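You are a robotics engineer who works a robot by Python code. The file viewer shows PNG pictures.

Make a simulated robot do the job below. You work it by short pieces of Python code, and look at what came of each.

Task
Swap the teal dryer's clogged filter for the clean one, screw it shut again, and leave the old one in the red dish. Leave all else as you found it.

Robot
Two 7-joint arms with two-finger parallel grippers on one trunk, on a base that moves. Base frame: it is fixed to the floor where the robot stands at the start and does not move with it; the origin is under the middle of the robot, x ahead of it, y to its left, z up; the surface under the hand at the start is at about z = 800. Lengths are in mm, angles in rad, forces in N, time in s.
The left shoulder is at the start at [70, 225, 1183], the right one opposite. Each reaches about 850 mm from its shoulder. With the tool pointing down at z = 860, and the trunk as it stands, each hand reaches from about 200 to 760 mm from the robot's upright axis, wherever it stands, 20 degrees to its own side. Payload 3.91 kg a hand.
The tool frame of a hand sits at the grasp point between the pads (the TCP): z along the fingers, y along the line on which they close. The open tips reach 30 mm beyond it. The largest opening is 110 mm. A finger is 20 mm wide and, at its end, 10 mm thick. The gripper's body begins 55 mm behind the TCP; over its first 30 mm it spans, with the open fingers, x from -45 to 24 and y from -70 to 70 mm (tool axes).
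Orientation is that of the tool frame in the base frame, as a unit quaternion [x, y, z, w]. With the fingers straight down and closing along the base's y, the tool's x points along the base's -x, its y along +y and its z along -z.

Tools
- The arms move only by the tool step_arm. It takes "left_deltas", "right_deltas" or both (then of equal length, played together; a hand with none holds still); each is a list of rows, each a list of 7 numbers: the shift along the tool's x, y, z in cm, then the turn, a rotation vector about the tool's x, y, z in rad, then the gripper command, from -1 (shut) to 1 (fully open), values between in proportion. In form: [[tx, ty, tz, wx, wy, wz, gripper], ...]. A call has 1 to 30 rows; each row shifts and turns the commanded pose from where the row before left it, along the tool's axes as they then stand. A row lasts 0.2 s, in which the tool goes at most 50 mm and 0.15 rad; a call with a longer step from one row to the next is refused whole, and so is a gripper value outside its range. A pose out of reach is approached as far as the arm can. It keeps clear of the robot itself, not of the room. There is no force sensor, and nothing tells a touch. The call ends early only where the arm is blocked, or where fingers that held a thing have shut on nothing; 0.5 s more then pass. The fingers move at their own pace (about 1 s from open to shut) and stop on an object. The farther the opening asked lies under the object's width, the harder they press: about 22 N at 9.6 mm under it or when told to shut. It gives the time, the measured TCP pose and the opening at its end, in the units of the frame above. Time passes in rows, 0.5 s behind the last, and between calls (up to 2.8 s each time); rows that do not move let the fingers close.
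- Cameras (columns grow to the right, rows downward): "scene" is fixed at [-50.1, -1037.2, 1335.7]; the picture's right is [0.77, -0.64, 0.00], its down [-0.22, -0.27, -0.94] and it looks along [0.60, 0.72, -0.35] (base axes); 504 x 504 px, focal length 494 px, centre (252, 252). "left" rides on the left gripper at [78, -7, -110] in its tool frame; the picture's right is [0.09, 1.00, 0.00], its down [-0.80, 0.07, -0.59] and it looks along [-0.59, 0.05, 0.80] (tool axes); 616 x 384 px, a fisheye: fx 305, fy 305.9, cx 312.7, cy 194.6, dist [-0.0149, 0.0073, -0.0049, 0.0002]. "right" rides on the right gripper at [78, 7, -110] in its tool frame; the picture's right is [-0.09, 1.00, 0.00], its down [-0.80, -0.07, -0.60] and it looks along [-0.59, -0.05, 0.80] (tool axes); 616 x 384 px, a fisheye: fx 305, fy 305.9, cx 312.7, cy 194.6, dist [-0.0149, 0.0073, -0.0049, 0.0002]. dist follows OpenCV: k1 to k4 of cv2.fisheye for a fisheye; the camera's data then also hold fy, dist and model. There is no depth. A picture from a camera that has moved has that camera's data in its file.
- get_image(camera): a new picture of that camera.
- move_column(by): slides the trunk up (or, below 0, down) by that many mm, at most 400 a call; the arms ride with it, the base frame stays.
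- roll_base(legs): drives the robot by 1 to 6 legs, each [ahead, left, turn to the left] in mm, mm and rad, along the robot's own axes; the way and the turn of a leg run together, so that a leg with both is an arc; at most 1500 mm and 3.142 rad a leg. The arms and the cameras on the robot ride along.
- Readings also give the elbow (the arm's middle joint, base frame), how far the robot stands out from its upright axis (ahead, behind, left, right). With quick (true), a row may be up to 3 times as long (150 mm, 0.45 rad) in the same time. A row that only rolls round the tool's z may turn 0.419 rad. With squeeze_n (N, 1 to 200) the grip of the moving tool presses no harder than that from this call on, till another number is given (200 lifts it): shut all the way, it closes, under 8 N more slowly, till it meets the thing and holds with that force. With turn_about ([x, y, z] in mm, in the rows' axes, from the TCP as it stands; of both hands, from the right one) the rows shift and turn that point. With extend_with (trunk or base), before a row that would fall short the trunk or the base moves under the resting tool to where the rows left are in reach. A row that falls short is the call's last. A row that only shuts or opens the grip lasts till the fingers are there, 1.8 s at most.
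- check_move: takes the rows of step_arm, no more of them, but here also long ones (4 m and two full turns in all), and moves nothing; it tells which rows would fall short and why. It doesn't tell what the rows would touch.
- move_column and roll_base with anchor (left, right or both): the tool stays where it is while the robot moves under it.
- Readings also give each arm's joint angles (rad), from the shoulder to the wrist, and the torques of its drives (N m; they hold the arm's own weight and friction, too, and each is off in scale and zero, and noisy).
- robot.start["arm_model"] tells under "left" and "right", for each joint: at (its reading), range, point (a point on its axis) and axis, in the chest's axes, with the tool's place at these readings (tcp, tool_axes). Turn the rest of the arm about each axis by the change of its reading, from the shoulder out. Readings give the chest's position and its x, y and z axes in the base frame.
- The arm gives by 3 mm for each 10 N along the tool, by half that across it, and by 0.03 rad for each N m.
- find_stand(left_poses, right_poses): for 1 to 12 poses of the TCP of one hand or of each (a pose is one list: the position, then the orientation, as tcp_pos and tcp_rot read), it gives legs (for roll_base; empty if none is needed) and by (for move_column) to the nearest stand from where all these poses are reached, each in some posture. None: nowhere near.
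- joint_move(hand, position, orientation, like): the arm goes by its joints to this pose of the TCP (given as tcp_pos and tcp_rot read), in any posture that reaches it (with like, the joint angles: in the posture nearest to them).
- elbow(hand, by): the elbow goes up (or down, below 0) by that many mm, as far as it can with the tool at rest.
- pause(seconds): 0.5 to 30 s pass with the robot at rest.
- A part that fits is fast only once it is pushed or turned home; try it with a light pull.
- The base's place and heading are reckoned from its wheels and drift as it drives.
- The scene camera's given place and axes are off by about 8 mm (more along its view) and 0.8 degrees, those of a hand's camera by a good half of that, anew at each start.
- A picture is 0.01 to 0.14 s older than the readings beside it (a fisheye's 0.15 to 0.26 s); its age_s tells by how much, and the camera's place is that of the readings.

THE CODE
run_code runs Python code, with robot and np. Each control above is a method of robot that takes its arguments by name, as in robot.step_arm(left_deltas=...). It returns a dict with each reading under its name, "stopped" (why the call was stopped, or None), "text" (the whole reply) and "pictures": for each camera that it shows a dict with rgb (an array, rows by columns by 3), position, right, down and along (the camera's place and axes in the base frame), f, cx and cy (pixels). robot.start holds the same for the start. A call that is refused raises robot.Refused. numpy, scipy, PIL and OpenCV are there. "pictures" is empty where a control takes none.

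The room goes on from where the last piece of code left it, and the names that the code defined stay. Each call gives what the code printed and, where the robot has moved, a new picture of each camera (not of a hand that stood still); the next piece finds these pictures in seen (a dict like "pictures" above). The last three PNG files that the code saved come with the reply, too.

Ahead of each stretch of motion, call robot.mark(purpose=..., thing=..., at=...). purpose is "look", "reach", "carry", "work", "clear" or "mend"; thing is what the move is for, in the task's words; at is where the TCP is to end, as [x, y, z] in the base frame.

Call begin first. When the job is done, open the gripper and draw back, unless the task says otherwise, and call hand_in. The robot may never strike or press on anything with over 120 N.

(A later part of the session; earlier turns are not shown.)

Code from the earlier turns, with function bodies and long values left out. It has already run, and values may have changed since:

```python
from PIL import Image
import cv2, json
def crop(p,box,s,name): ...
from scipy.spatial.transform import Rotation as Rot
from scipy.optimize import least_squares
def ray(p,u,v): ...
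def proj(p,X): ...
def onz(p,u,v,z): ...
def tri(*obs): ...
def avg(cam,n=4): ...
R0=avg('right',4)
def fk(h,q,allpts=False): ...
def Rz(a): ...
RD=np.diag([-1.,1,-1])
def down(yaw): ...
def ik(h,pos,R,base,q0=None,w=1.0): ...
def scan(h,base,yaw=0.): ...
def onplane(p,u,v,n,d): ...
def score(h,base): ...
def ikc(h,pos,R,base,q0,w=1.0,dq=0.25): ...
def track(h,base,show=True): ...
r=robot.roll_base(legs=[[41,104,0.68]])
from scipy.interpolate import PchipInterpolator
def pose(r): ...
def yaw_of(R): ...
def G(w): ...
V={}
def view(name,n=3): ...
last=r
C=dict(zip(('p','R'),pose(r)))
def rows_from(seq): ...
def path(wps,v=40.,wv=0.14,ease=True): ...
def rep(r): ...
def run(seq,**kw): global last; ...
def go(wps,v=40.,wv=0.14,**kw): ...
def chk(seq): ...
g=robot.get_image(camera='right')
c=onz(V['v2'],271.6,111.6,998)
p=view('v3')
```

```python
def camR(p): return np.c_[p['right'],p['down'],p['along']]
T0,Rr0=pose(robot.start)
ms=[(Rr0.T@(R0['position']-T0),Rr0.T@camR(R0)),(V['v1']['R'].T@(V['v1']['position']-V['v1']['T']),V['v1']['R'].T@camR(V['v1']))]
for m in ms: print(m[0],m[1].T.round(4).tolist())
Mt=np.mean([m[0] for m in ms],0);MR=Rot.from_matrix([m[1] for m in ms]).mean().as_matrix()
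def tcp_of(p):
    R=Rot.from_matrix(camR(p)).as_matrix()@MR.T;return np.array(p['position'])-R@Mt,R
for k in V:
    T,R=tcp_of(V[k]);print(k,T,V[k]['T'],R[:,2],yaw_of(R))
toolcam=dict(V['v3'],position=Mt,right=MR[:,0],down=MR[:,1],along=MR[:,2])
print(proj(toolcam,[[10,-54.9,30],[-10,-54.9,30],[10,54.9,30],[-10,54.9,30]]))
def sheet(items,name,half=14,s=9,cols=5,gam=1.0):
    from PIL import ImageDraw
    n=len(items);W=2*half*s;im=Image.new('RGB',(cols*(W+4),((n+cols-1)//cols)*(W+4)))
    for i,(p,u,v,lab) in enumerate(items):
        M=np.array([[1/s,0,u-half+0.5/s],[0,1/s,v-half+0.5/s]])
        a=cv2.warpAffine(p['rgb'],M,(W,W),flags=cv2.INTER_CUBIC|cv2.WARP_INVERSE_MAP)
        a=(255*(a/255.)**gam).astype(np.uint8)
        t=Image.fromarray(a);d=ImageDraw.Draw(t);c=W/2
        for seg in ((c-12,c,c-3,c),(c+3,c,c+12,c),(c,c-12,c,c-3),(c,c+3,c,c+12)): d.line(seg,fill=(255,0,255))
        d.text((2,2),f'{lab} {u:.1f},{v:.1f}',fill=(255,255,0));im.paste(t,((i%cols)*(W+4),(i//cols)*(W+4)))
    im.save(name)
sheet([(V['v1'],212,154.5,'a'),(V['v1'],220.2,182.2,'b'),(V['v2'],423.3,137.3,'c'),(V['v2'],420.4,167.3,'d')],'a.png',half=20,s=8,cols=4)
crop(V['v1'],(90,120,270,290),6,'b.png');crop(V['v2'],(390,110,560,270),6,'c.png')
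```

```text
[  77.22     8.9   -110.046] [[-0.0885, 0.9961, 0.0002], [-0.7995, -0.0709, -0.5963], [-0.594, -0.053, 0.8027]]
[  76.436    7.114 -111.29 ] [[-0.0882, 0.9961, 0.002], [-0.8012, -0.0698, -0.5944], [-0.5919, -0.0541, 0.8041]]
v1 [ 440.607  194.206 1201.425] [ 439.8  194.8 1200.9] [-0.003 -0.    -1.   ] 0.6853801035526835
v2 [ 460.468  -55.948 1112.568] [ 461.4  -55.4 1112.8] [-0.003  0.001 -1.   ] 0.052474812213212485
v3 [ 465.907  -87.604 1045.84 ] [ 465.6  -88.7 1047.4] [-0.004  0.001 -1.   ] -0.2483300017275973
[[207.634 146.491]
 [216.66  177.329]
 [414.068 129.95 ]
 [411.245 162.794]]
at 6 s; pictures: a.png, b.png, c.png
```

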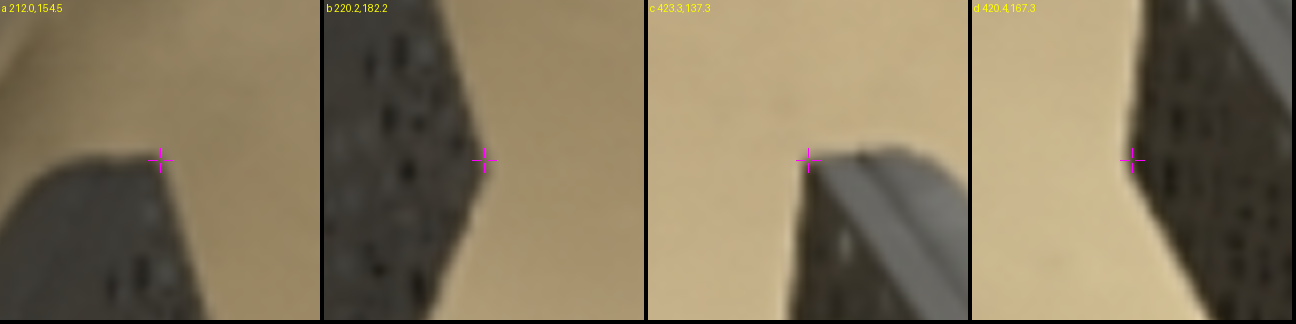

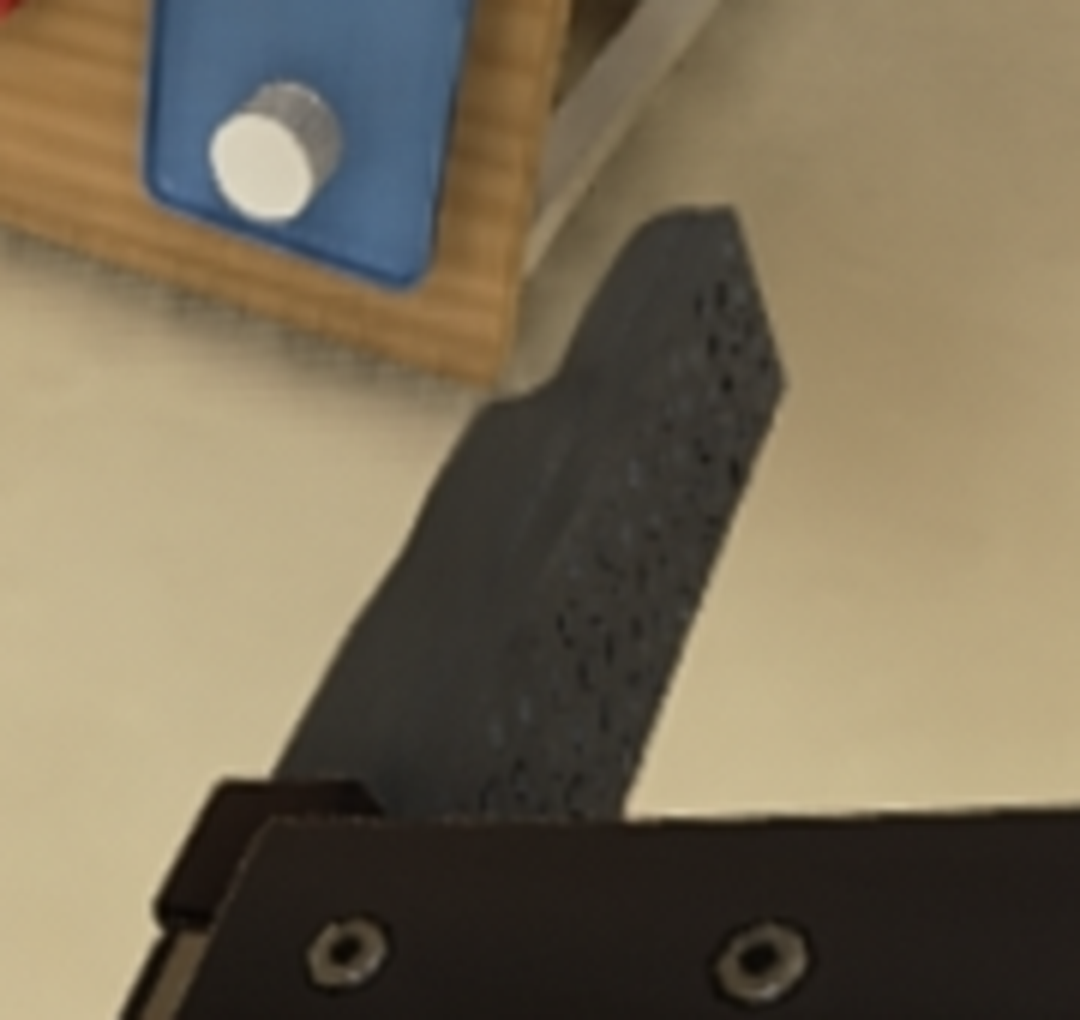

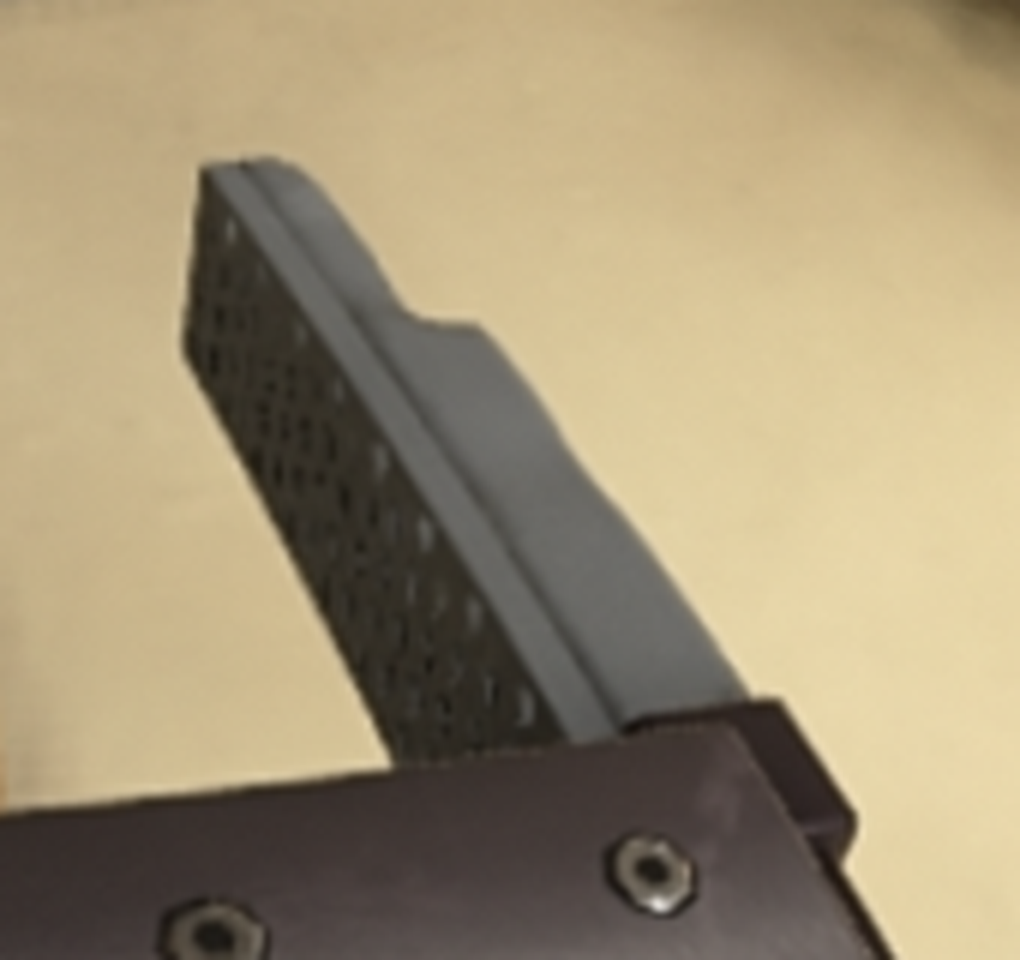

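```python
Mt=np.array([78.,7,-110])
# mask of the gripper (open) in the right camera
def gmask(w=110):
    m=np.full((384,616),255,np.uint8)
    cv2.fillPoly(m,[np.array([[95,384],[100,245],[530,215],[585,300],[590,384]])],0)
    for sgn in (-1,1):
        P_=np.array([[x,sgn*(w/2+t),z] for x in (-13,13) for t in (-3,22) for z in (33,0,-40)])
        cv2.fillConvexPoly(m,cv2.convexHull((proj(toolcam,P_)+[7,6]).astype(np.int32)),0)
    yy,xx=np.mgrid[:384,:616];m[np.hypot(xx-312,yy-194)>315]=0
    return m
def cam_from(p,T,R,m):
    Rc=R@Rot.from_rotvec(m[3:]).as_matrix()@MR
    return dict(p,position=T+R@(Mt+m[:3]),right=Rc[:,0],down=Rc[:,1],along=Rc[:,2])
def warp(p,O,ex,ey,nx,ny,mask=None):
    yy,xx=np.mgrid[:ny,:nx];X=np.array(O)+xx.reshape(-1,1)*np.array(ex)+yy.reshape(-1,1)*np.array(ey)
    uv=proj(p,X).astype(np.float32);mx,my=uv[:,0].reshape(ny,nx),uv[:,1].reshape(ny,nx)
    im=cv2.remap(p['rgb'],mx,my,cv2.INTER_CUBIC)
    return im if mask is None else (im,cv2.remap(mask,mx,my,cv2.INTER_NEAREST))
def meas(p):
    T,R=tcp_of(p);return (T+p['T'])/2,Rot.from_matrix([R,p['R']]).mean().as_matrix()
tips=np.array([[212,154.0],[220.6,183.2],[422.9,137.0],[420.0,168.2]])
def tipres(m,hw,zt):
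    return (proj(cam_from(toolcam,np.zeros(3),np.eye(3),m),[[hw,-54.9,zt],[-hw,-54.9,zt],[hw,54.9,zt],[-hw,54.9,zt]])-tips).ravel()/0.6
s=least_squares(lambda x:np.r_[tipres(x[:6],x[6],30),x[:3]/3,x[3:6]/0.005,(x[6]-10)/1],np.r_[np.zeros(6),10.])
mount=s.x[:6];print(s.x,s.fun[:8])
def cal(k): p=V[k];return cam_from(p,*(p['fit'] if 'fit' in p else meas(p)),mount)
ims=[warp(cal(k),[250,-450,803],[0,1.25,0],[1.25,0,0],450,500) for k in ('v1','v2','v3')]
Image.fromarray(np.hstack(ims)).save('a.png')
ims=[warp(cal(k),[466-40,-88-40,997],[0,.125,0],[.125,0,0],640,640) for k in ('v2','v3')]
Image.fromarray((255*(np.hstack(ims)/255.)**0.6).astype(np.uint8)).save('b.png')
print(tri((cal('v1'),133.3,147.5),(cal('v2'),344,238)))
```

```text
[ 0.066 -2.348  4.294 -0.     0.001  0.003  9.389] [-0.011 -0.314  0.161  0.006  0.143  0.206 -0.414  0.016]
(array([774.9, -14. , 823.8]), [1.1, 1.1])
at 6 s; pictures: a.png, b.png
```

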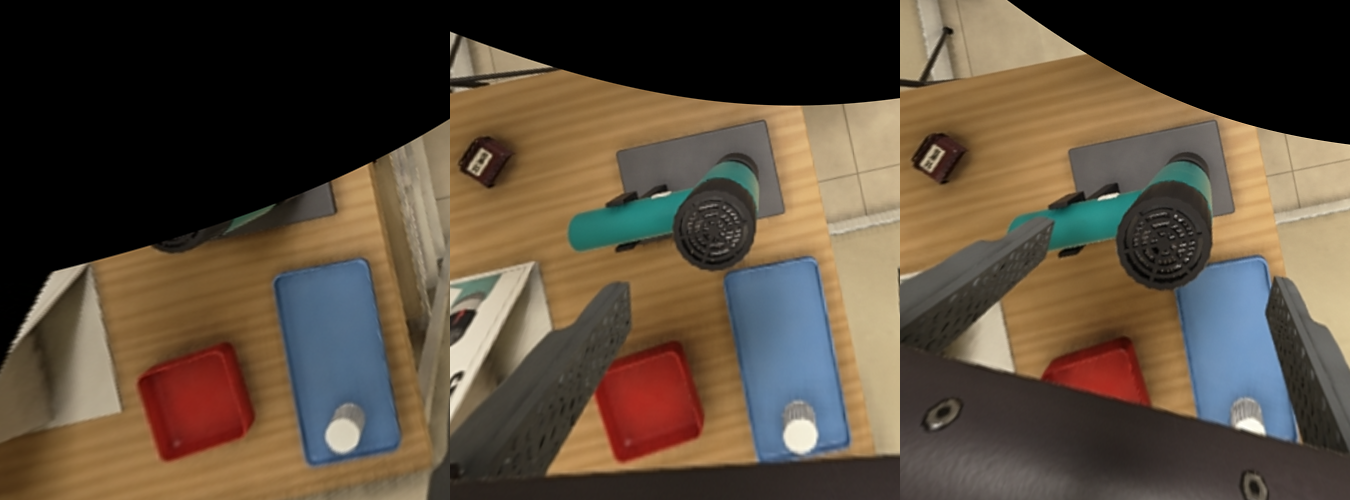

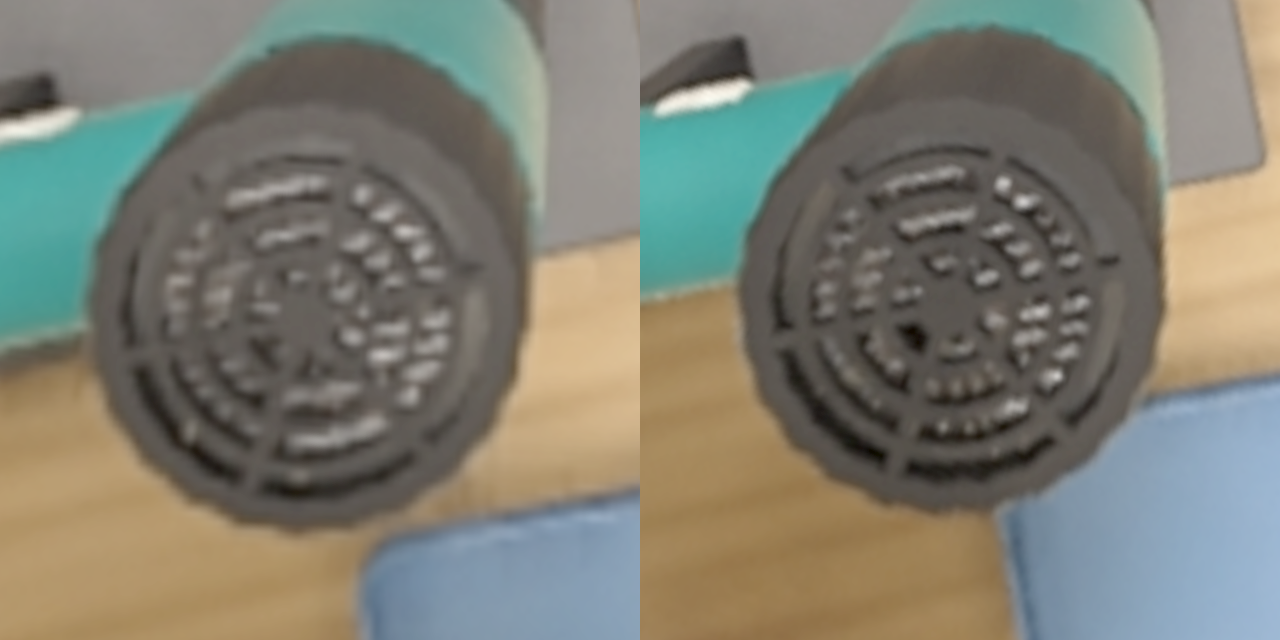

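```python
from PIL import ImageDraw
S1=avg('scene',6)
def circ(c,r,n=72): a=np.linspace(0,2*np.pi,n);return np.c_[c[0]+r*np.cos(a),c[1]+r*np.sin(a),np.full(n,c[2])]
def over(p,box,s,curves,name=None,gam=1.0,off=(0,0)):
    im=Image.fromarray((255*(p['rgb']/255.)**gam).astype(np.uint8)).crop(box);im=im.resize((int(im.width*s),int(im.height*s)),Image.BICUBIC);d=ImageDraw.Draw(im)
    cols=[(255,0,255),(255,255,0),(0,255,255),(255,80,0),(0,255,0),(255,255,255)]
    for i,cv in enumerate(curves):
        uv=(proj(p,cv)+off+0.5-np.array(box[:2]))*s
        for u,v in uv: d.ellipse((u-1,v-1,u+1,v+1),fill=cols[i%6])
    if name: im.save(name)
    return im
def fingers(T,R,w):
    out=[]
    for sg in (-1,1):
        out+= [[x,sg*w/2,30] for x in np.linspace(-9.5,9.5,12)]+[[x,sg*w/2,z] for x in(-9.5,9.5) for z in np.linspace(0,30,12)]
    return T+np.array(out)@R.T
T,R=meas(V['v3']);print(T)
over(S1,(125,185,195,275),12,[fingers(T,R,110),circ([465,-89,997],26.5)],'a.png',gam=0.7)
over(cal('v1'),(60,0,200,50),8,[circ([465,-89,997],26.5),circ([473,-92.5,977],29.4)],'b.png',gam=0.7)
```

```text
[ 466.446  -87.808 1046.952]
at 6 s; pictures: a.png, b.png
```

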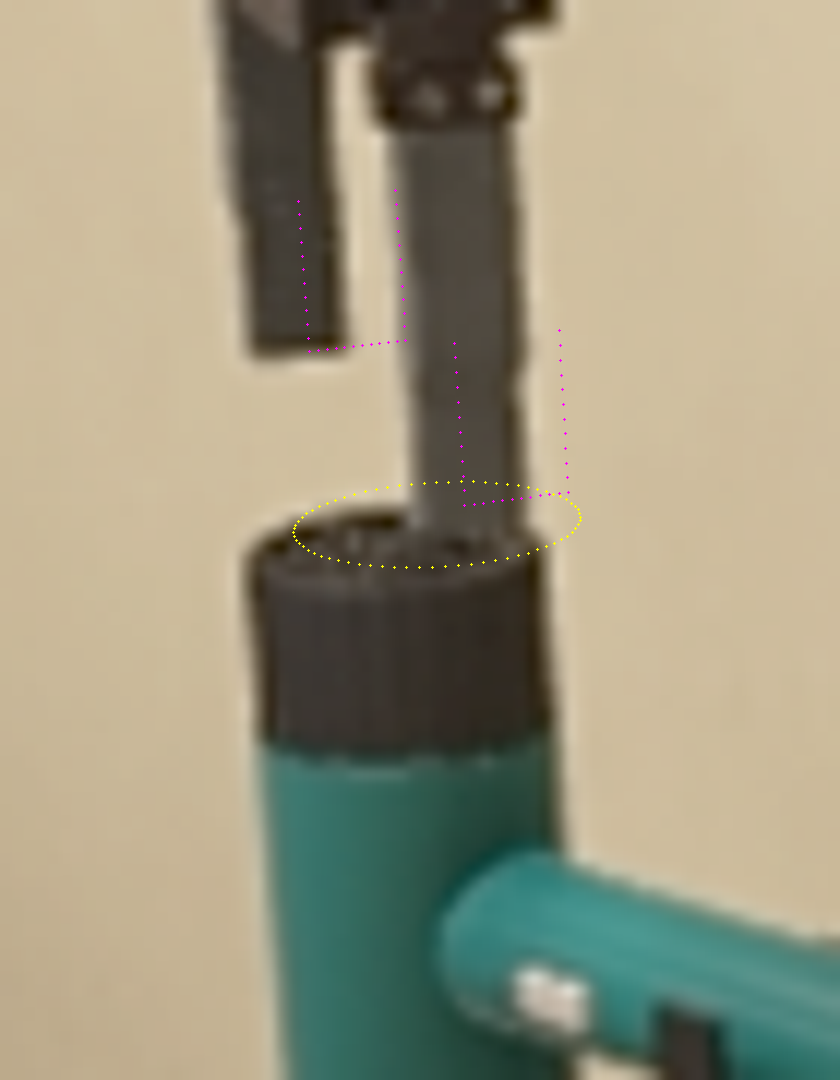

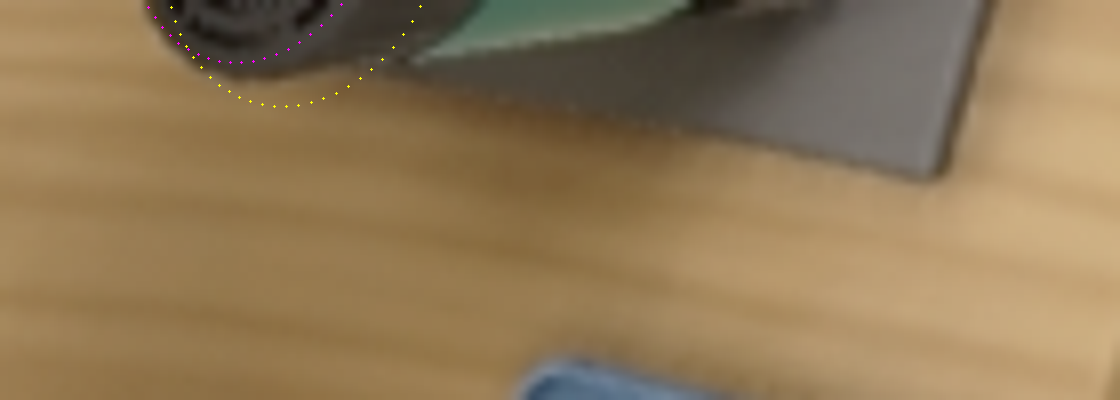

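```python
cmd={'v2':(np.array([462,-55,1110.]),down(0.05)),'v3':(C['p'].copy(),C['R'].copy())}
E=[];ER=[]
for k in cmd:
    T,R=meas(V[k]);E.append(T-cmd[k][0]);ER.append(Rot.from_matrix(R@cmd[k][1].T).as_rotvec());print(k,E[-1],ER[-1].round(4).tolist())
C['p']=C['p']+np.mean(E,0);C['R']=Rot.from_rotvec(np.mean(ER,0)).as_matrix()@C['R']
robot.mark(purpose='reach',thing="teal dryer's cap",at=[466.5,-90,998])
go([[466.5,-90,1025,-0.25,90],[466.5,-90,998,-0.25,70]],v=14)
def look(name):
    p=view(name);p['cmd']=(C['p'].copy(),C['R'].copy());T,R=meas(p)
    print(name,'meas-cmd',(T-C['p']).round(1),Rot.from_matrix(R@C['R'].T).as_rotvec().round(4).tolist());return p
p=look('v4')
im=warp(cal('v4'),[466.5-40,-90-40,993],[0,.1,0],[.1,0,0],800,800);im=(255*(im/255.)**0.6).astype(np.uint8)
cv2.circle(im,(400,400),272,(255,0,255),1);cv2.drawMarker(im,(400,400),(255,0,255));Image.fromarray(im).save('a.png')
```

```text
v2 [-0.506 -0.141  3.017] [-0.0015, 0.0026, 0.0022]
v3 [-1.155 -0.305  1.952] [-0.0012, 0.003, 0.0015]
t 7.7 stopped None pos [466.5 -90.  996.5] err [ 0.   0.  -1.5] rot err [ 0.002 -0.     0.001] yaw -0.25 w 69.4
   q [0.768, 2.335, -0.822, 2.381, -1.236, 0.421, 2.829] tq [0.98, 8.19, 5.34, -2.59, 0.1, 0.05, -0.04] chest [6.6, 113.7, 1182.9]
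v4 meas-cmd [ 1.   0.8 -1. ] [0.0025, 0.0003, 0.0011]
at 8 s; pictures: scene, right, a.png
```

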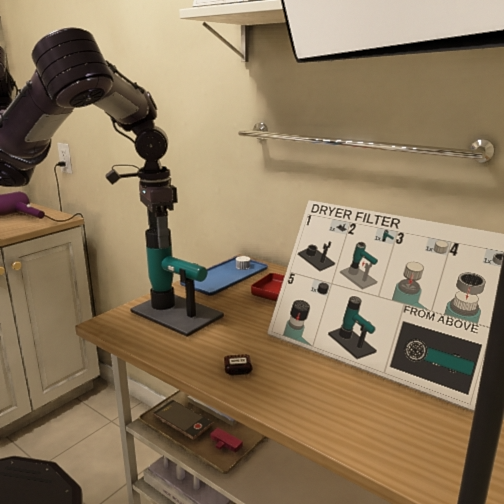

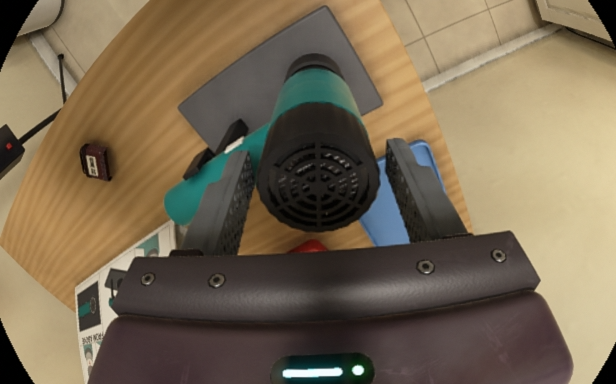

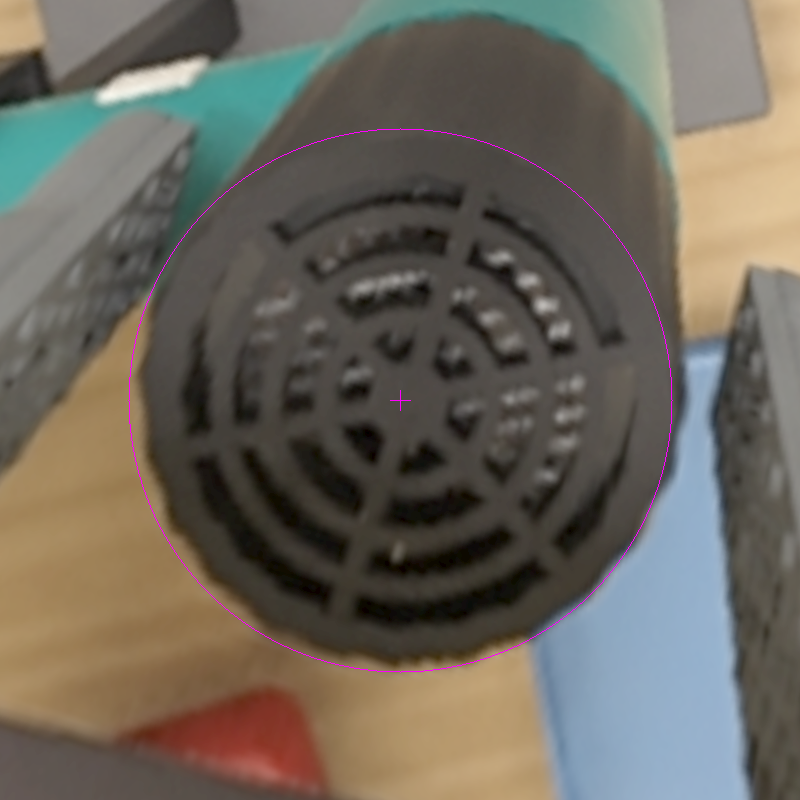

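```python
V['v2']['cmd']=(cmd['v2'][0]+np.mean(E,0),Rot.from_rotvec(np.mean(ER,0)).as_matrix()@cmd['v2'][1])
V['v3']['cmd']=(cmd['v3'][0]+np.mean(E,0),Rot.from_rotvec(np.mean(ER,0)).as_matrix()@cmd['v3'][1])
def patch(k,X,n,res,ex=(0,1,0),ey=(1,0,0)):
    ex=np.array(ex)*res;ey=np.array(ey)*res
    if 'mask' not in V[k]: V[k]['mask']=gmask(V[k]['w'])
    return warp(cal(k),np.array(X)-n*ex-n*ey,ex,ey,2*n+1,2*n+1,V[k]['mask'])
def match(ka,kb,X,res,n=10,sr=10,ex=(0,1,0),ey=(1,0,0),thr=0.85):
    a,ma=patch(ka,X,n,res,ex,ey);b,mb=patch(kb,X,n+sr,res,ex,ey)
    if ma.min()==0 or mb[sr-2:-sr+2,sr-2:-sr+2].min()==0: return None
    c=cv2.matchTemplate(b,a,cv2.TM_CCOEFF_NORMED);_,mx,_,(i,j)=cv2.minMaxLoc(c)
    if mx<thr or min(i,j)<1 or max(i,j)>2*sr-1: return None
    g=np.array([c[j,i+1]-c[j,i-1],c[j+1,i]-c[j-1,i]])/2
    hxy=(c[j+1,i+1]-c[j+1,i-1]-c[j-1,i+1]+c[j-1,i-1])/4
    H=np.array([[c[j,i+1]-2*mx+c[j,i-1],hxy],[hxy,c[j+1,i]-2*mx+c[j-1,i]]])
    ev=np.linalg.eigvalsh(-H)
    if ev[0]<0.2*ev[1]: return None
    d=np.array([i-sr,j-sr])-np.linalg.solve(H,g)
    return proj(cal(kb),np.array(X)+d[0]*res*np.array(ex)+d[1]*res*np.array(ey))[0]
# seed features: (name, ref view, u, v, z, res)
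seeds=[('st1','v3',193,93,808,1.),('st2','v3',324,6,808,1.),('st3','v3',372,91,808,1.),('tray1','v2',286,144,808,1.2),('tray2','v2',358,130,808,1.2),('tray3','v2',375,242,808,1.2),
('box','v3',108,145,822,1.5),('cap','v3',313.5,140,994,1.4),('card','v2',147,147,803,1.5),('dish1','v2',255,194,825,1.2),('dish2','v2',280,238,825,1.2),('filt','v2',344,238,828,1.8),('fork1','v3',202,146,920,0.7),('fork2','v3',230,178,920,0.7)]
F={}
for nme,k,u,v,z,res in seeds: F[nme]=dict(ref=k,X0=onz(cal(k),u,v,z),res=res,obs={k:np.array([u,v],float)})
# floor features
for k in ('v2',):
    g=cv2.cvtColor(V[k]['rgb'],cv2.COLOR_RGB2GRAY);m=np.zeros_like(g);m[8:85,385:500]=255
    for i,(u,v) in enumerate(cv2.goodFeaturesToTrack(cv2.GaussianBlur(g,(0,0),1),8,0.01,15,mask=m,blockSize=7)[:,0]):
        F[f'fl{i}']=dict(ref=k,X0=onz(cal(k),u,v,0),res=4.,obs={k:np.array([u,v],float)})
def addobs(keys,skip=()):
    for nme,f in F.items():
        if nme in skip: continue
        X=onz(cal(f['ref']),*f['obs'][f['ref']],f.get('X',f['X0'])[2])
        for k in keys:
            if k==f['ref']: continue
            uv=match(f['ref'],k,X,f['res'],thr=0.8 if nme!='cap' else 0.3)
            if uv is not None: f['obs'][k]=uv
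addobs(['v1','v2','v3','v4'],skip=('cap',))
for n_,f in F.items(): print(n_,list(f['obs']))
def capfit(k,c,z,r0=27,arc=None,pol=0,sr=3.0,cam=None,ret=False):
    p=cam or cal(k);a0=np.arctan2(c[1]-p['position'][1],c[0]-p['position'][0]);arc=arc or (-1.55,1.55)
    A=a0+np.linspace(*arc,90);rr=np.arange(r0-sr,r0+sr,0.05);im=p['rgb'].astype(np.float32);pts=[]
    for a in A:
        X=np.c_[c[0]+rr*np.cos(a),c[1]+rr*np.sin(a),np.full(len(rr),z)];uv=proj(p,X).astype(np.float32)
        from scipy.ndimage import map_coordinates,gaussian_filter1d
        pr=np.array([map_coordinates(im[:,:,ch],[uv[:,1],uv[:,0]],order=1) for ch in range(3)])
        d=gaussian_filter1d(pr,5,axis=1,order=1);g=np.linalg.norm(d,axis=0) if pol==0 else pol*d.sum(0)
        i=g.argmax()
        if 3<i<len(rr)-4 and g[i]>0.8: pts.append(X[i])
    pts=np.array(pts)
    s=least_squares(lambda x:np.hypot(pts[:,0]-x[0],pts[:,1]-x[1])-x[2],[c[0],c[1],r0],loss='cauchy',f_scale=0.3)
    return (s.x,len(pts),np.median(np.abs(s.fun)).round(2))
for k in ('v2','v3','v4'):
    x,n_,e=capfit(k,(466,-89.5),994);print(k,x,n_,e);F['cap']['obs'][k]=proj(cal(k),[x[0],x[1],994])[0]
```

```text
st1 ['v3', 'v2', 'v4']
st2 ['v3']
st3 ['v3', 'v1', 'v2', 'v4']
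tray1 ['v2']
tray2 ['v2', 'v1']
tray3 ['v2']
box ['v3', 'v2', 'v4']
cap ['v3']
card ['v2']
dish1 ['v2', 'v1']
dish2 ['v2']
filt ['v2']
fork1 ['v3']
fork2 ['v3']
fl0 ['v2', 'v1']
fl1 ['v2', 'v1', 'v3', 'v4']
fl2 ['v2', 'v1', 'v3', 'v4']
fl3 ['v2', 'v1']
fl4 ['v2']
fl5 ['v2']
fl6 ['v2']
fl7 ['v2']
v2 [466.248 -90.355  27.716] 90 0.16
v3 [465.202 -89.998  26.8  ] 90 0.19
v4 [465.566 -89.002  26.604] 90 0.15
at 8 s; pictures: none, as the robot has not moved
```

```python
def BA(keys,sc=0.6,verbose=True):
    global mount
    fs=[n for n,f in F.items() if sum(k in keys for k in f['obs'])>=2]
    M={k:meas(V[k]) for k in keys};nk=len(keys)
    def unpack(x):
        ps={k:(M[k][0]+x[13+6*i:16+6*i],Rot.from_rotvec(x[16+6*i:19+6*i]).as_matrix()@M[k][1]) for i,k in enumerate(keys)}
        return x[:6],x[6],x[7:13],ps,x[13+6*nk:].reshape(-1,3)
    def res(x):
        m,hw,off,ps,X=unpack(x);out=[tipres(m,hw,30),m[:3]/3.5,m[3:]/0.006,[(hw-10)/1],off[:3]/2,off[3:]/0.005]
        for i,k in enumerate(keys):
            out+=[x[13+6*i:16+6*i]/0.65,x[16+6*i:19+6*i]/0.0015]
            if 'cmd' in V[k]: out+=[(ps[k][0]-V[k]['cmd'][0]-off[:3])/sc,(Rot.from_matrix(ps[k][1]@V[k]['cmd'][1].T).as_rotvec()-off[3:])/0.002]
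            idx=[j for j,n in enumerate(fs) if k in F[n]['obs']]
            if idx:
                e=((proj(cam_from(V[k],*ps[k],m),X[idx])-np.array([F[fs[j]]['obs'][k] for j in idx]))/0.5).ravel()
                out.append(np.sign(e)*np.sqrt(4*np.log1p(e**2/4)))
        return np.concatenate(out)
    x0=np.r_[mount,9.4,np.zeros(6+6*nk),np.ravel([F[n].get('X',F[n]['X0']) for n in fs])]
    s=least_squares(res,x0,x_scale='jac',max_nfev=60);m,hw,off,ps,X=unpack(s.x);mount=m
    sd=np.sqrt(np.diag(np.linalg.pinv(s.jac.T@s.jac)))
    for k in keys: V[k]['fit']=ps[k]
    print('mount',m[:3],m[3:].round(4).tolist(),'sd',sd[:6],'off',off[:3],off[3:].round(4).tolist(),'cost',round(s.cost,1))
    for j,n in enumerate(fs):
        F[n]['X']=X[j]
        if verbose: print(n,X[j].round(1),'sd',sd[13+6*nk+3*j:][:3].round(1),{k:round(float(np.linalg.norm(proj(cal(k),X[j])[0]-uv)),1) for k,uv in F[n]['obs'].items() if k in keys})
    for k in keys: print(k,ps[k][0].round(1),ps[k][1][:,2].round(4).tolist(), (ps[k][0]-V[k]['cmd'][0]).round(1) if 'cmd' in V[k] else '')
for k in ('v2','v3','v4'):
    for arc in ((-1.3,1.3),(-1.55,1.55)):
        print(k,capfit(k,(465.6,-89.7),994,arc=arc))
for k,c in (('v1',(774,-13)),('v2',(774,-13))):
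    x,n_,e=capfit(k,c,826,r0=17,arc=(-3.1,3.1),pol=-1,sr=7);print(k,x,n_,e);F['filt']['obs'][k]=proj(cal(k),[x[0],x[1],826])[0]
BA(['v1','v2','v3','v4'])
X=F['cap']['X']
ims=[]
for k in ('v2','v3','v4'):
    im=warp(cal(k),X-[32,32,0],[0,.125,0],[.125,0,0],512,512);im=(255*(im/255.)**0.6).astype(np.uint8)
    cv2.circle(im,(256,256),216,(255,0,255),1);cv2.drawMarker(im,(256,256),(255,0,255));ims.append(im)
Image.fromarray(np.hstack(ims)).save('a.png')
```

```text
v2 (array([466.537, -90.507,  27.49 ]), 90, np.float64(0.19))
v2 (array([466.275, -90.386,  27.72 ]), 90, np.float64(0.16))
v3 (array([465.455, -89.995,  26.604]), 90, np.float64(0.19))
v3 (array([465.121, -89.98 ,  26.86 ]), 90, np.float64(0.21))
v4 (array([465.842, -89.087,  26.357]), 90, np.float64(0.13))
v4 (array([465.563, -89.006,  26.608]), 90, np.float64(0.16))
v1 [774.889 -14.565  20.366] 90 0.49
v2 [772.141 -14.74   20.225] 90 0.39
mount [ 0.43  -3.069  4.477] [-0.0042, -0.0015, 0.0016] sd [0.623 0.59  0.533 0.003 0.004 0.003] off [ 0.312  0.264 -0.346] [0.0008, -0.0001, 0.0002] cost 12.5
st1 [ 441.3 -240.3  799.5] sd [1.7 4.7 9. ] {'v3': 0.7, 'v2': 0.4, 'v4': 0.2}
st3 [518.  -31.3 795.3] sd [2.2 0.9 4.1] {'v3': 0.3, 'v1': 0.2, 'v2': 0.0, 'v4': 0.3}
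tray2 [576.5   7.5 795.8] sd [2.8 1.2 4.3] {'v2': 0.1, 'v1': 0.1}
box [ 448.4 -405.4  808.7] sd [1.7 6.5 6.5] {'v3': 1.5, 'v2': 0.5, 'v4': 0.1}
cap [467.6 -90.3 990.4] sd [1.4 0.6 2.5] {'v3': 0.1, 'v2': 0.1, 'v4': 0.0}
dish1 [ 687.7 -165.7  798.5] sd [4.8 2.4 5.8] {'v2': 0.1, 'v1': 0.1}
filt [775.8 -13.  823.6] sd [4.6 1.6 4.1] {'v2': 0.0, 'v1': 0.0}
fl0 [530.1 776.8 -24.6] sd [ 8.2 18.7 31.4] {'v2': 0.3, 'v1': 0.3}
fl1 [640.5 291.  -39.5] sd [ 9.3  6.9 26.6] {'v2': 0.1, 'v1': 0.3, 'v3': 0.0, 'v4': 0.2}
fl2 [714.5 635.1 -36.6] sd [11.1 13.7 26.4] {'v2': 0.3, 'v1': 0.3, 'v3': 0.5, 'v4': 0.1}
fl3 [570.8 600.7 -39.3] sd [ 8.6 13.8 30.1] {'v2': 0.2, 'v1': 0.2}
v1 [ 440.3  195.2 1201.6] [-0.0036, 0.0001, -1.0] 
v2 [ 461.4  -55.  1112.5] [-0.002, -0.0004, -1.0] [ 0.2  0.2 -0. ]
v3 [ 467.   -87.6 1047.2] [-0.0029, -0.0014, -1.0] [ 0.2  0.2 -0.3]
v4 [467.  -89.6 997.2] [-0.0003, 0.0018, -1.0] [ 0.5  0.4 -0.8]
at 8 s; pictures: a.png
```

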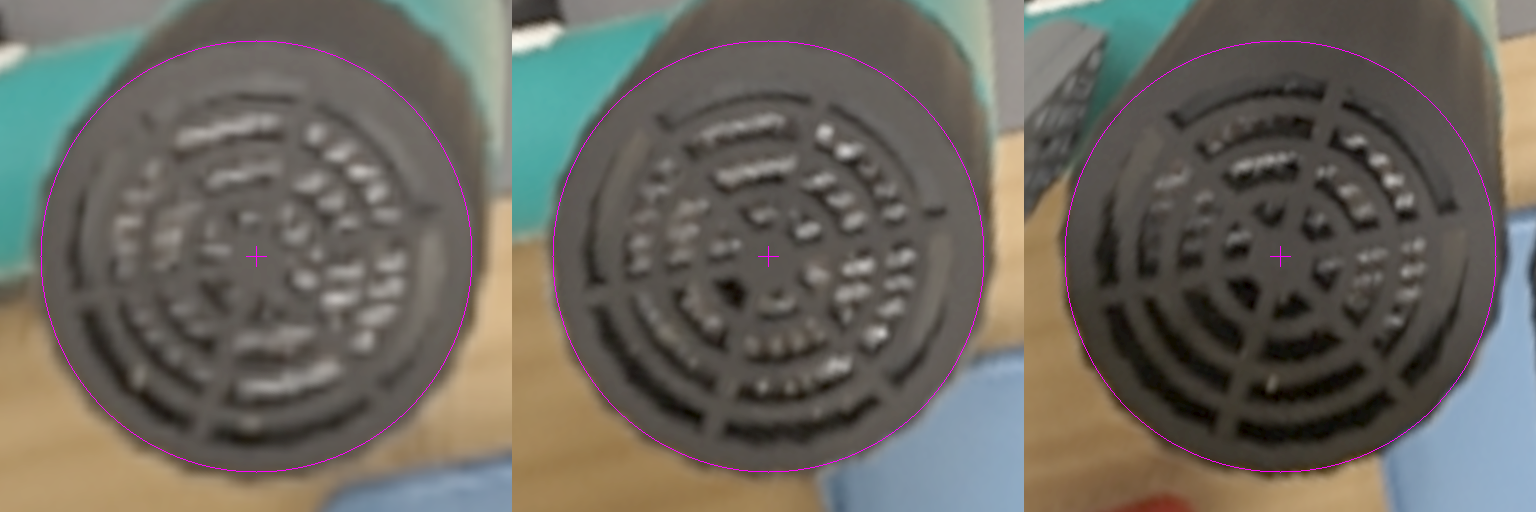

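```python
def grip(w,**kw): return run(np.array([[*C['p'],C['yaw'],w]]),**kw)
robot.mark(purpose='work',thing="teal dryer's cap",at=[466.5,-90,998])
grip(0)
look('g0');Sg0=avg('scene',4)
go([[466.5,-90,998.1,0.10,0]],wv=0.1)
look('g1');Sg1=avg('scene',4)
def top(k,c,half,res,gam=0.7):
    n=int(2*half/res);im=warp(cal(k),np.array(c)-[half,half,0],[0,res,0],[res,0,0],n,n);return (255*(im/255.)**gam).astype(np.uint8)
Image.fromarray(np.hstack([top(k,[480,-130,805],150,0.6) for k in ('v4','g0','g1')])).save('a.png')
Image.fromarray(np.hstack([top(k,[467,-90,992],40,0.16) for k in ('v4','g0','g1')])).save('b.png')
Image.fromarray(np.hstack([np.array(over(s_,(125,200,230,340),5,[])) for s_ in (S1,Sg0,Sg1)])).save('c.png')
```

```text
t 9.1 stopped None pos [466.5 -90.2 997. ] err [ 0.  -0.2 -1. ] rot err [ 0.002 -0.     0.001] yaw -0.25 w 56.6
   q [0.768, 2.335, -0.822, 2.381, -1.237, 0.421, 2.827] tq [0.82, 8.39, 5.47, -2.69, -0.07, 0.1, -0.02] chest [6.5, 113.7, 1182.9]
g0 meas-cmd [ 1.   0.5 -0.6] [0.0021, 0.0002, 0.0013]
t 10.2 stopped None pos [465.9 -89.7 998.4] err [-0.6  0.3  0.3] rot err [-0.002 -0.    -0.01 ] yaw 0.1 w 56.6
   q [0.744, 2.346, -0.813, 2.382, -1.216, 0.426, 2.496] tq [0.04, 7.68, 5.36, -3.12, 0.4, -0.11, -0.09] chest [5.8, 113.7, 1183.0]
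g1 meas-cmd [0.5 1.  0.1] [-0.0015, 0.0003, -0.0084]
at 10 s; pictures: scene, right, a.png, b.png, c.png
```

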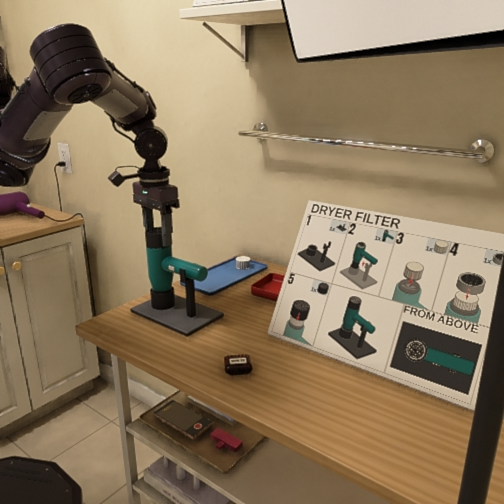

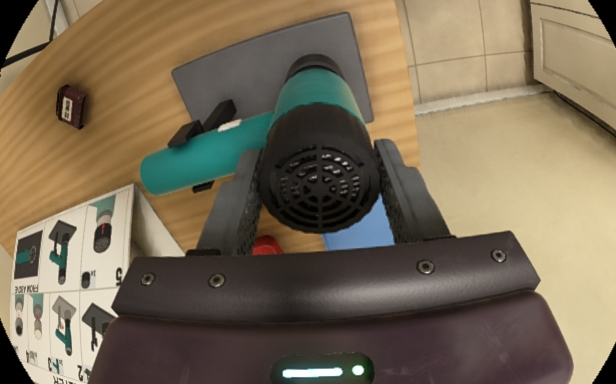

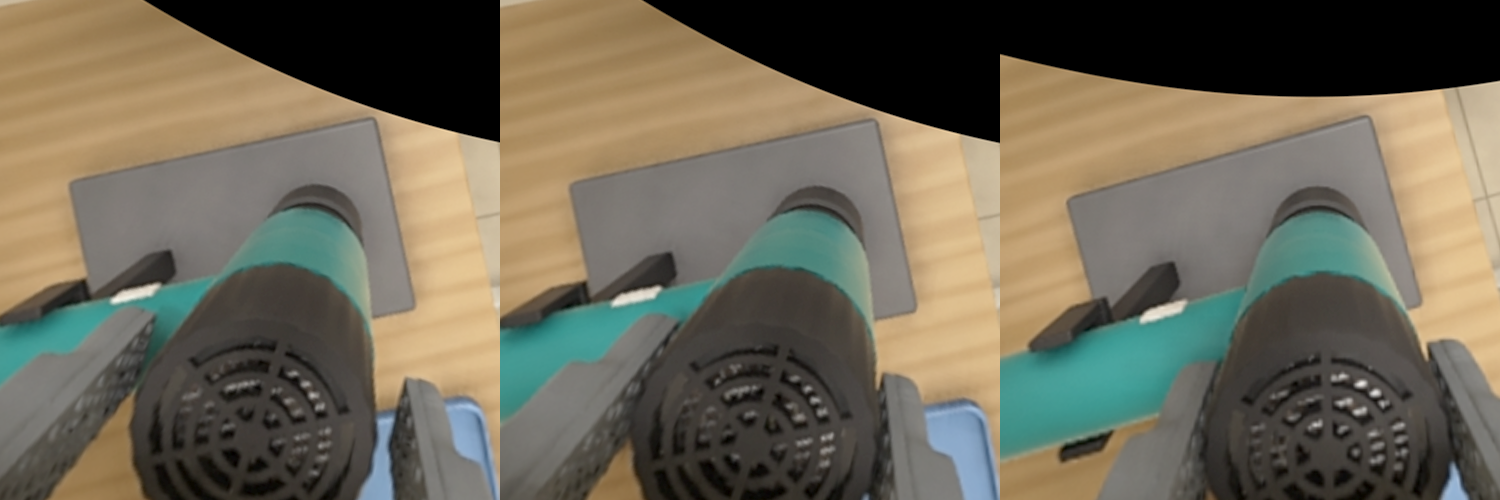

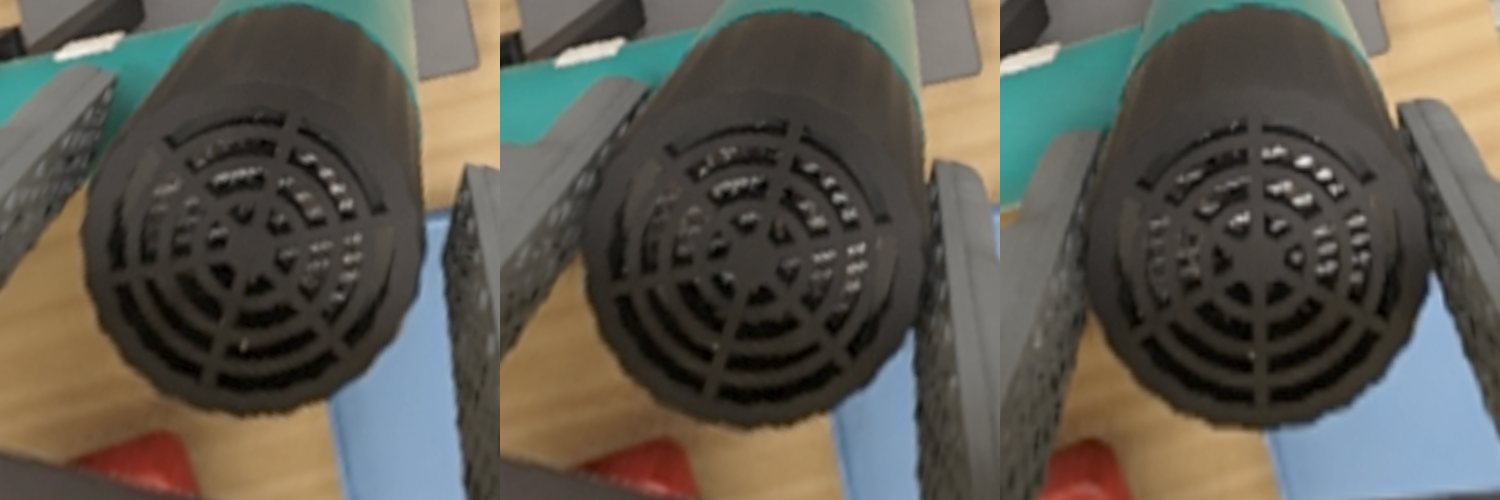

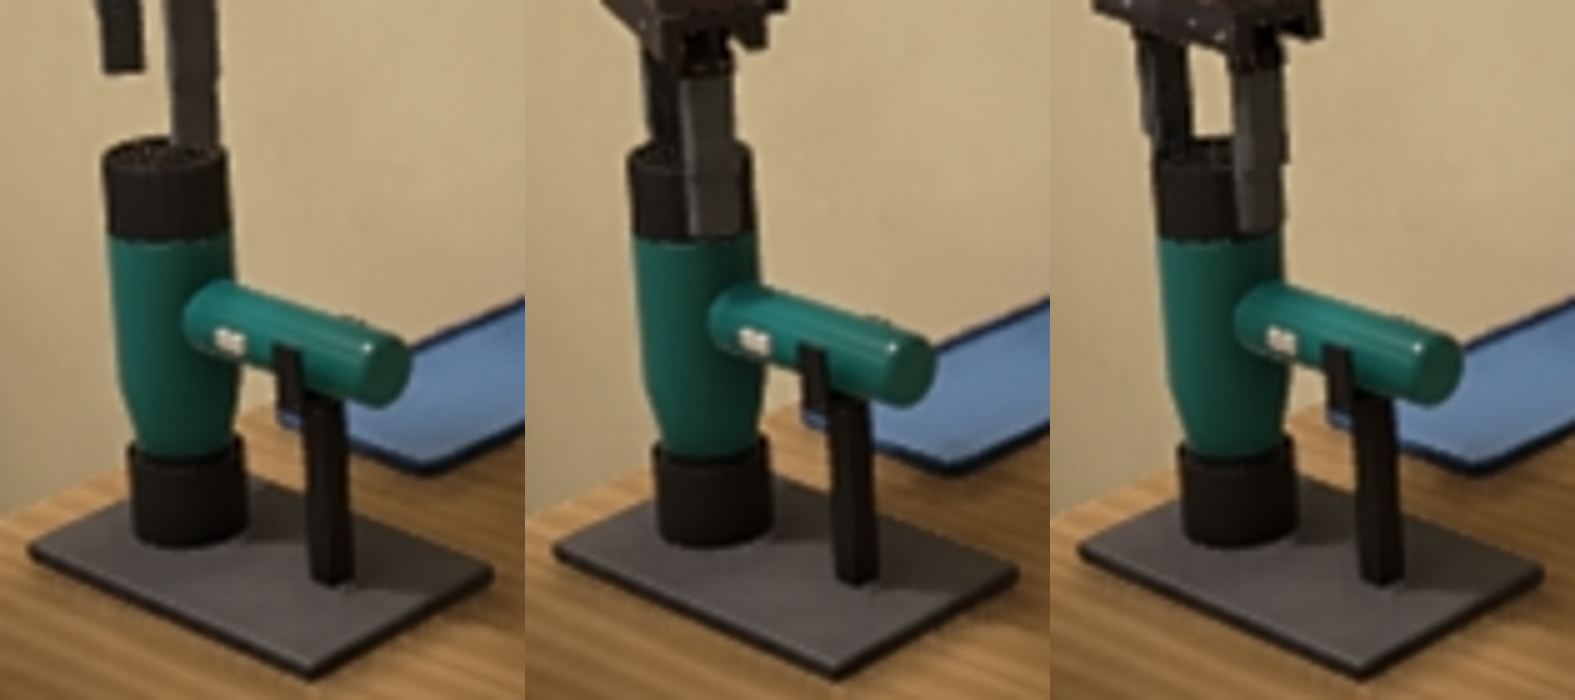

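```python
p=look('g1b');print(p['age_s'],yaw_of(tcp_of(p)[1]),yaw_of(tcp_of(V['g1'])[1]),np.abs(p['rgb'].astype(float)-V['g1']['rgb']).mean(),np.abs(p['rgb'].astype(float)-seen['right']['rgb']).mean())
print(last['text'])
Image.fromarray(np.hstack([top(k,[520,-200,802],300,1.2) for k in ('v4','g0','g1b')])).save('a.png')
Image.fromarray(np.hstack([np.array(over(V[k],(220,90,420,260),4,[],gam=0.6)) for k in ('v4','g1b')])).save('b.png')
S2=avg('scene',6)
d=np.clip(128+3*(S2['rgb'].astype(float)*S1['rgb'].mean()/S2['rgb'].mean()-S1['rgb']),0,255).astype(np.uint8);crop(d,(115,200,255,350),6,'c.png')
```

```text
g1b meas-cmd [0.5 1.  0.1] [-0.0015, 0.0003, -0.0084]
0.239 0.09318720348661991 0.09318720348661991 3.1534203643578644 1.139065036525974
clock: 10.2
left_tcp_pos: [330.3, 506.0, 1107.8]
left_tcp_rot: [-0.336, 0.942, 0.001, -0.001]
left_gripper_width: 110.0
left_joint angles: [2.299, 0.337, -2.004, 1.525, -1.461, 0.684, 2.644]
left_joint torques: [15.65, -0.18, 5.8, -5.01, 0.25, 0.29, 0.21]
left_elbow: [34.9, 536.1, 1369.8]
right_tcp_pos: [465.9, -89.7, 998.4]
right_tcp_rot: [-0.045, 0.999, -0.001, 0.0]
right_gripper_width: 56.6
right_joint angles: [0.744, 2.346, -0.813, 2.382, -1.216, 0.426, 2.496]
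right_joint torques: [0.04, 7.68, 5.36, -3.12, 0.4, -0.11, -0.09]
right_elbow: [244.6, -269.4, 1338.7]
right joints allow a turn about the tool's z of: [0.524, -5.411]
trunk travel left (down, up): [-678.0, 262.0]
robot x, y, heading: [3.3, 114.5, 0.681]
stands out: [554.0, 265.0, 382.0, 526.0]
chest position: [5.8, 113.7, 1183.0]
chest axes: [[0.774, 0.6332, -0.0023], [-0.6332, 0.774, 0.0011], [0.0025, 0.0007, 1.0]]
at 10 s; pictures: a.png, b.png, c.png
```

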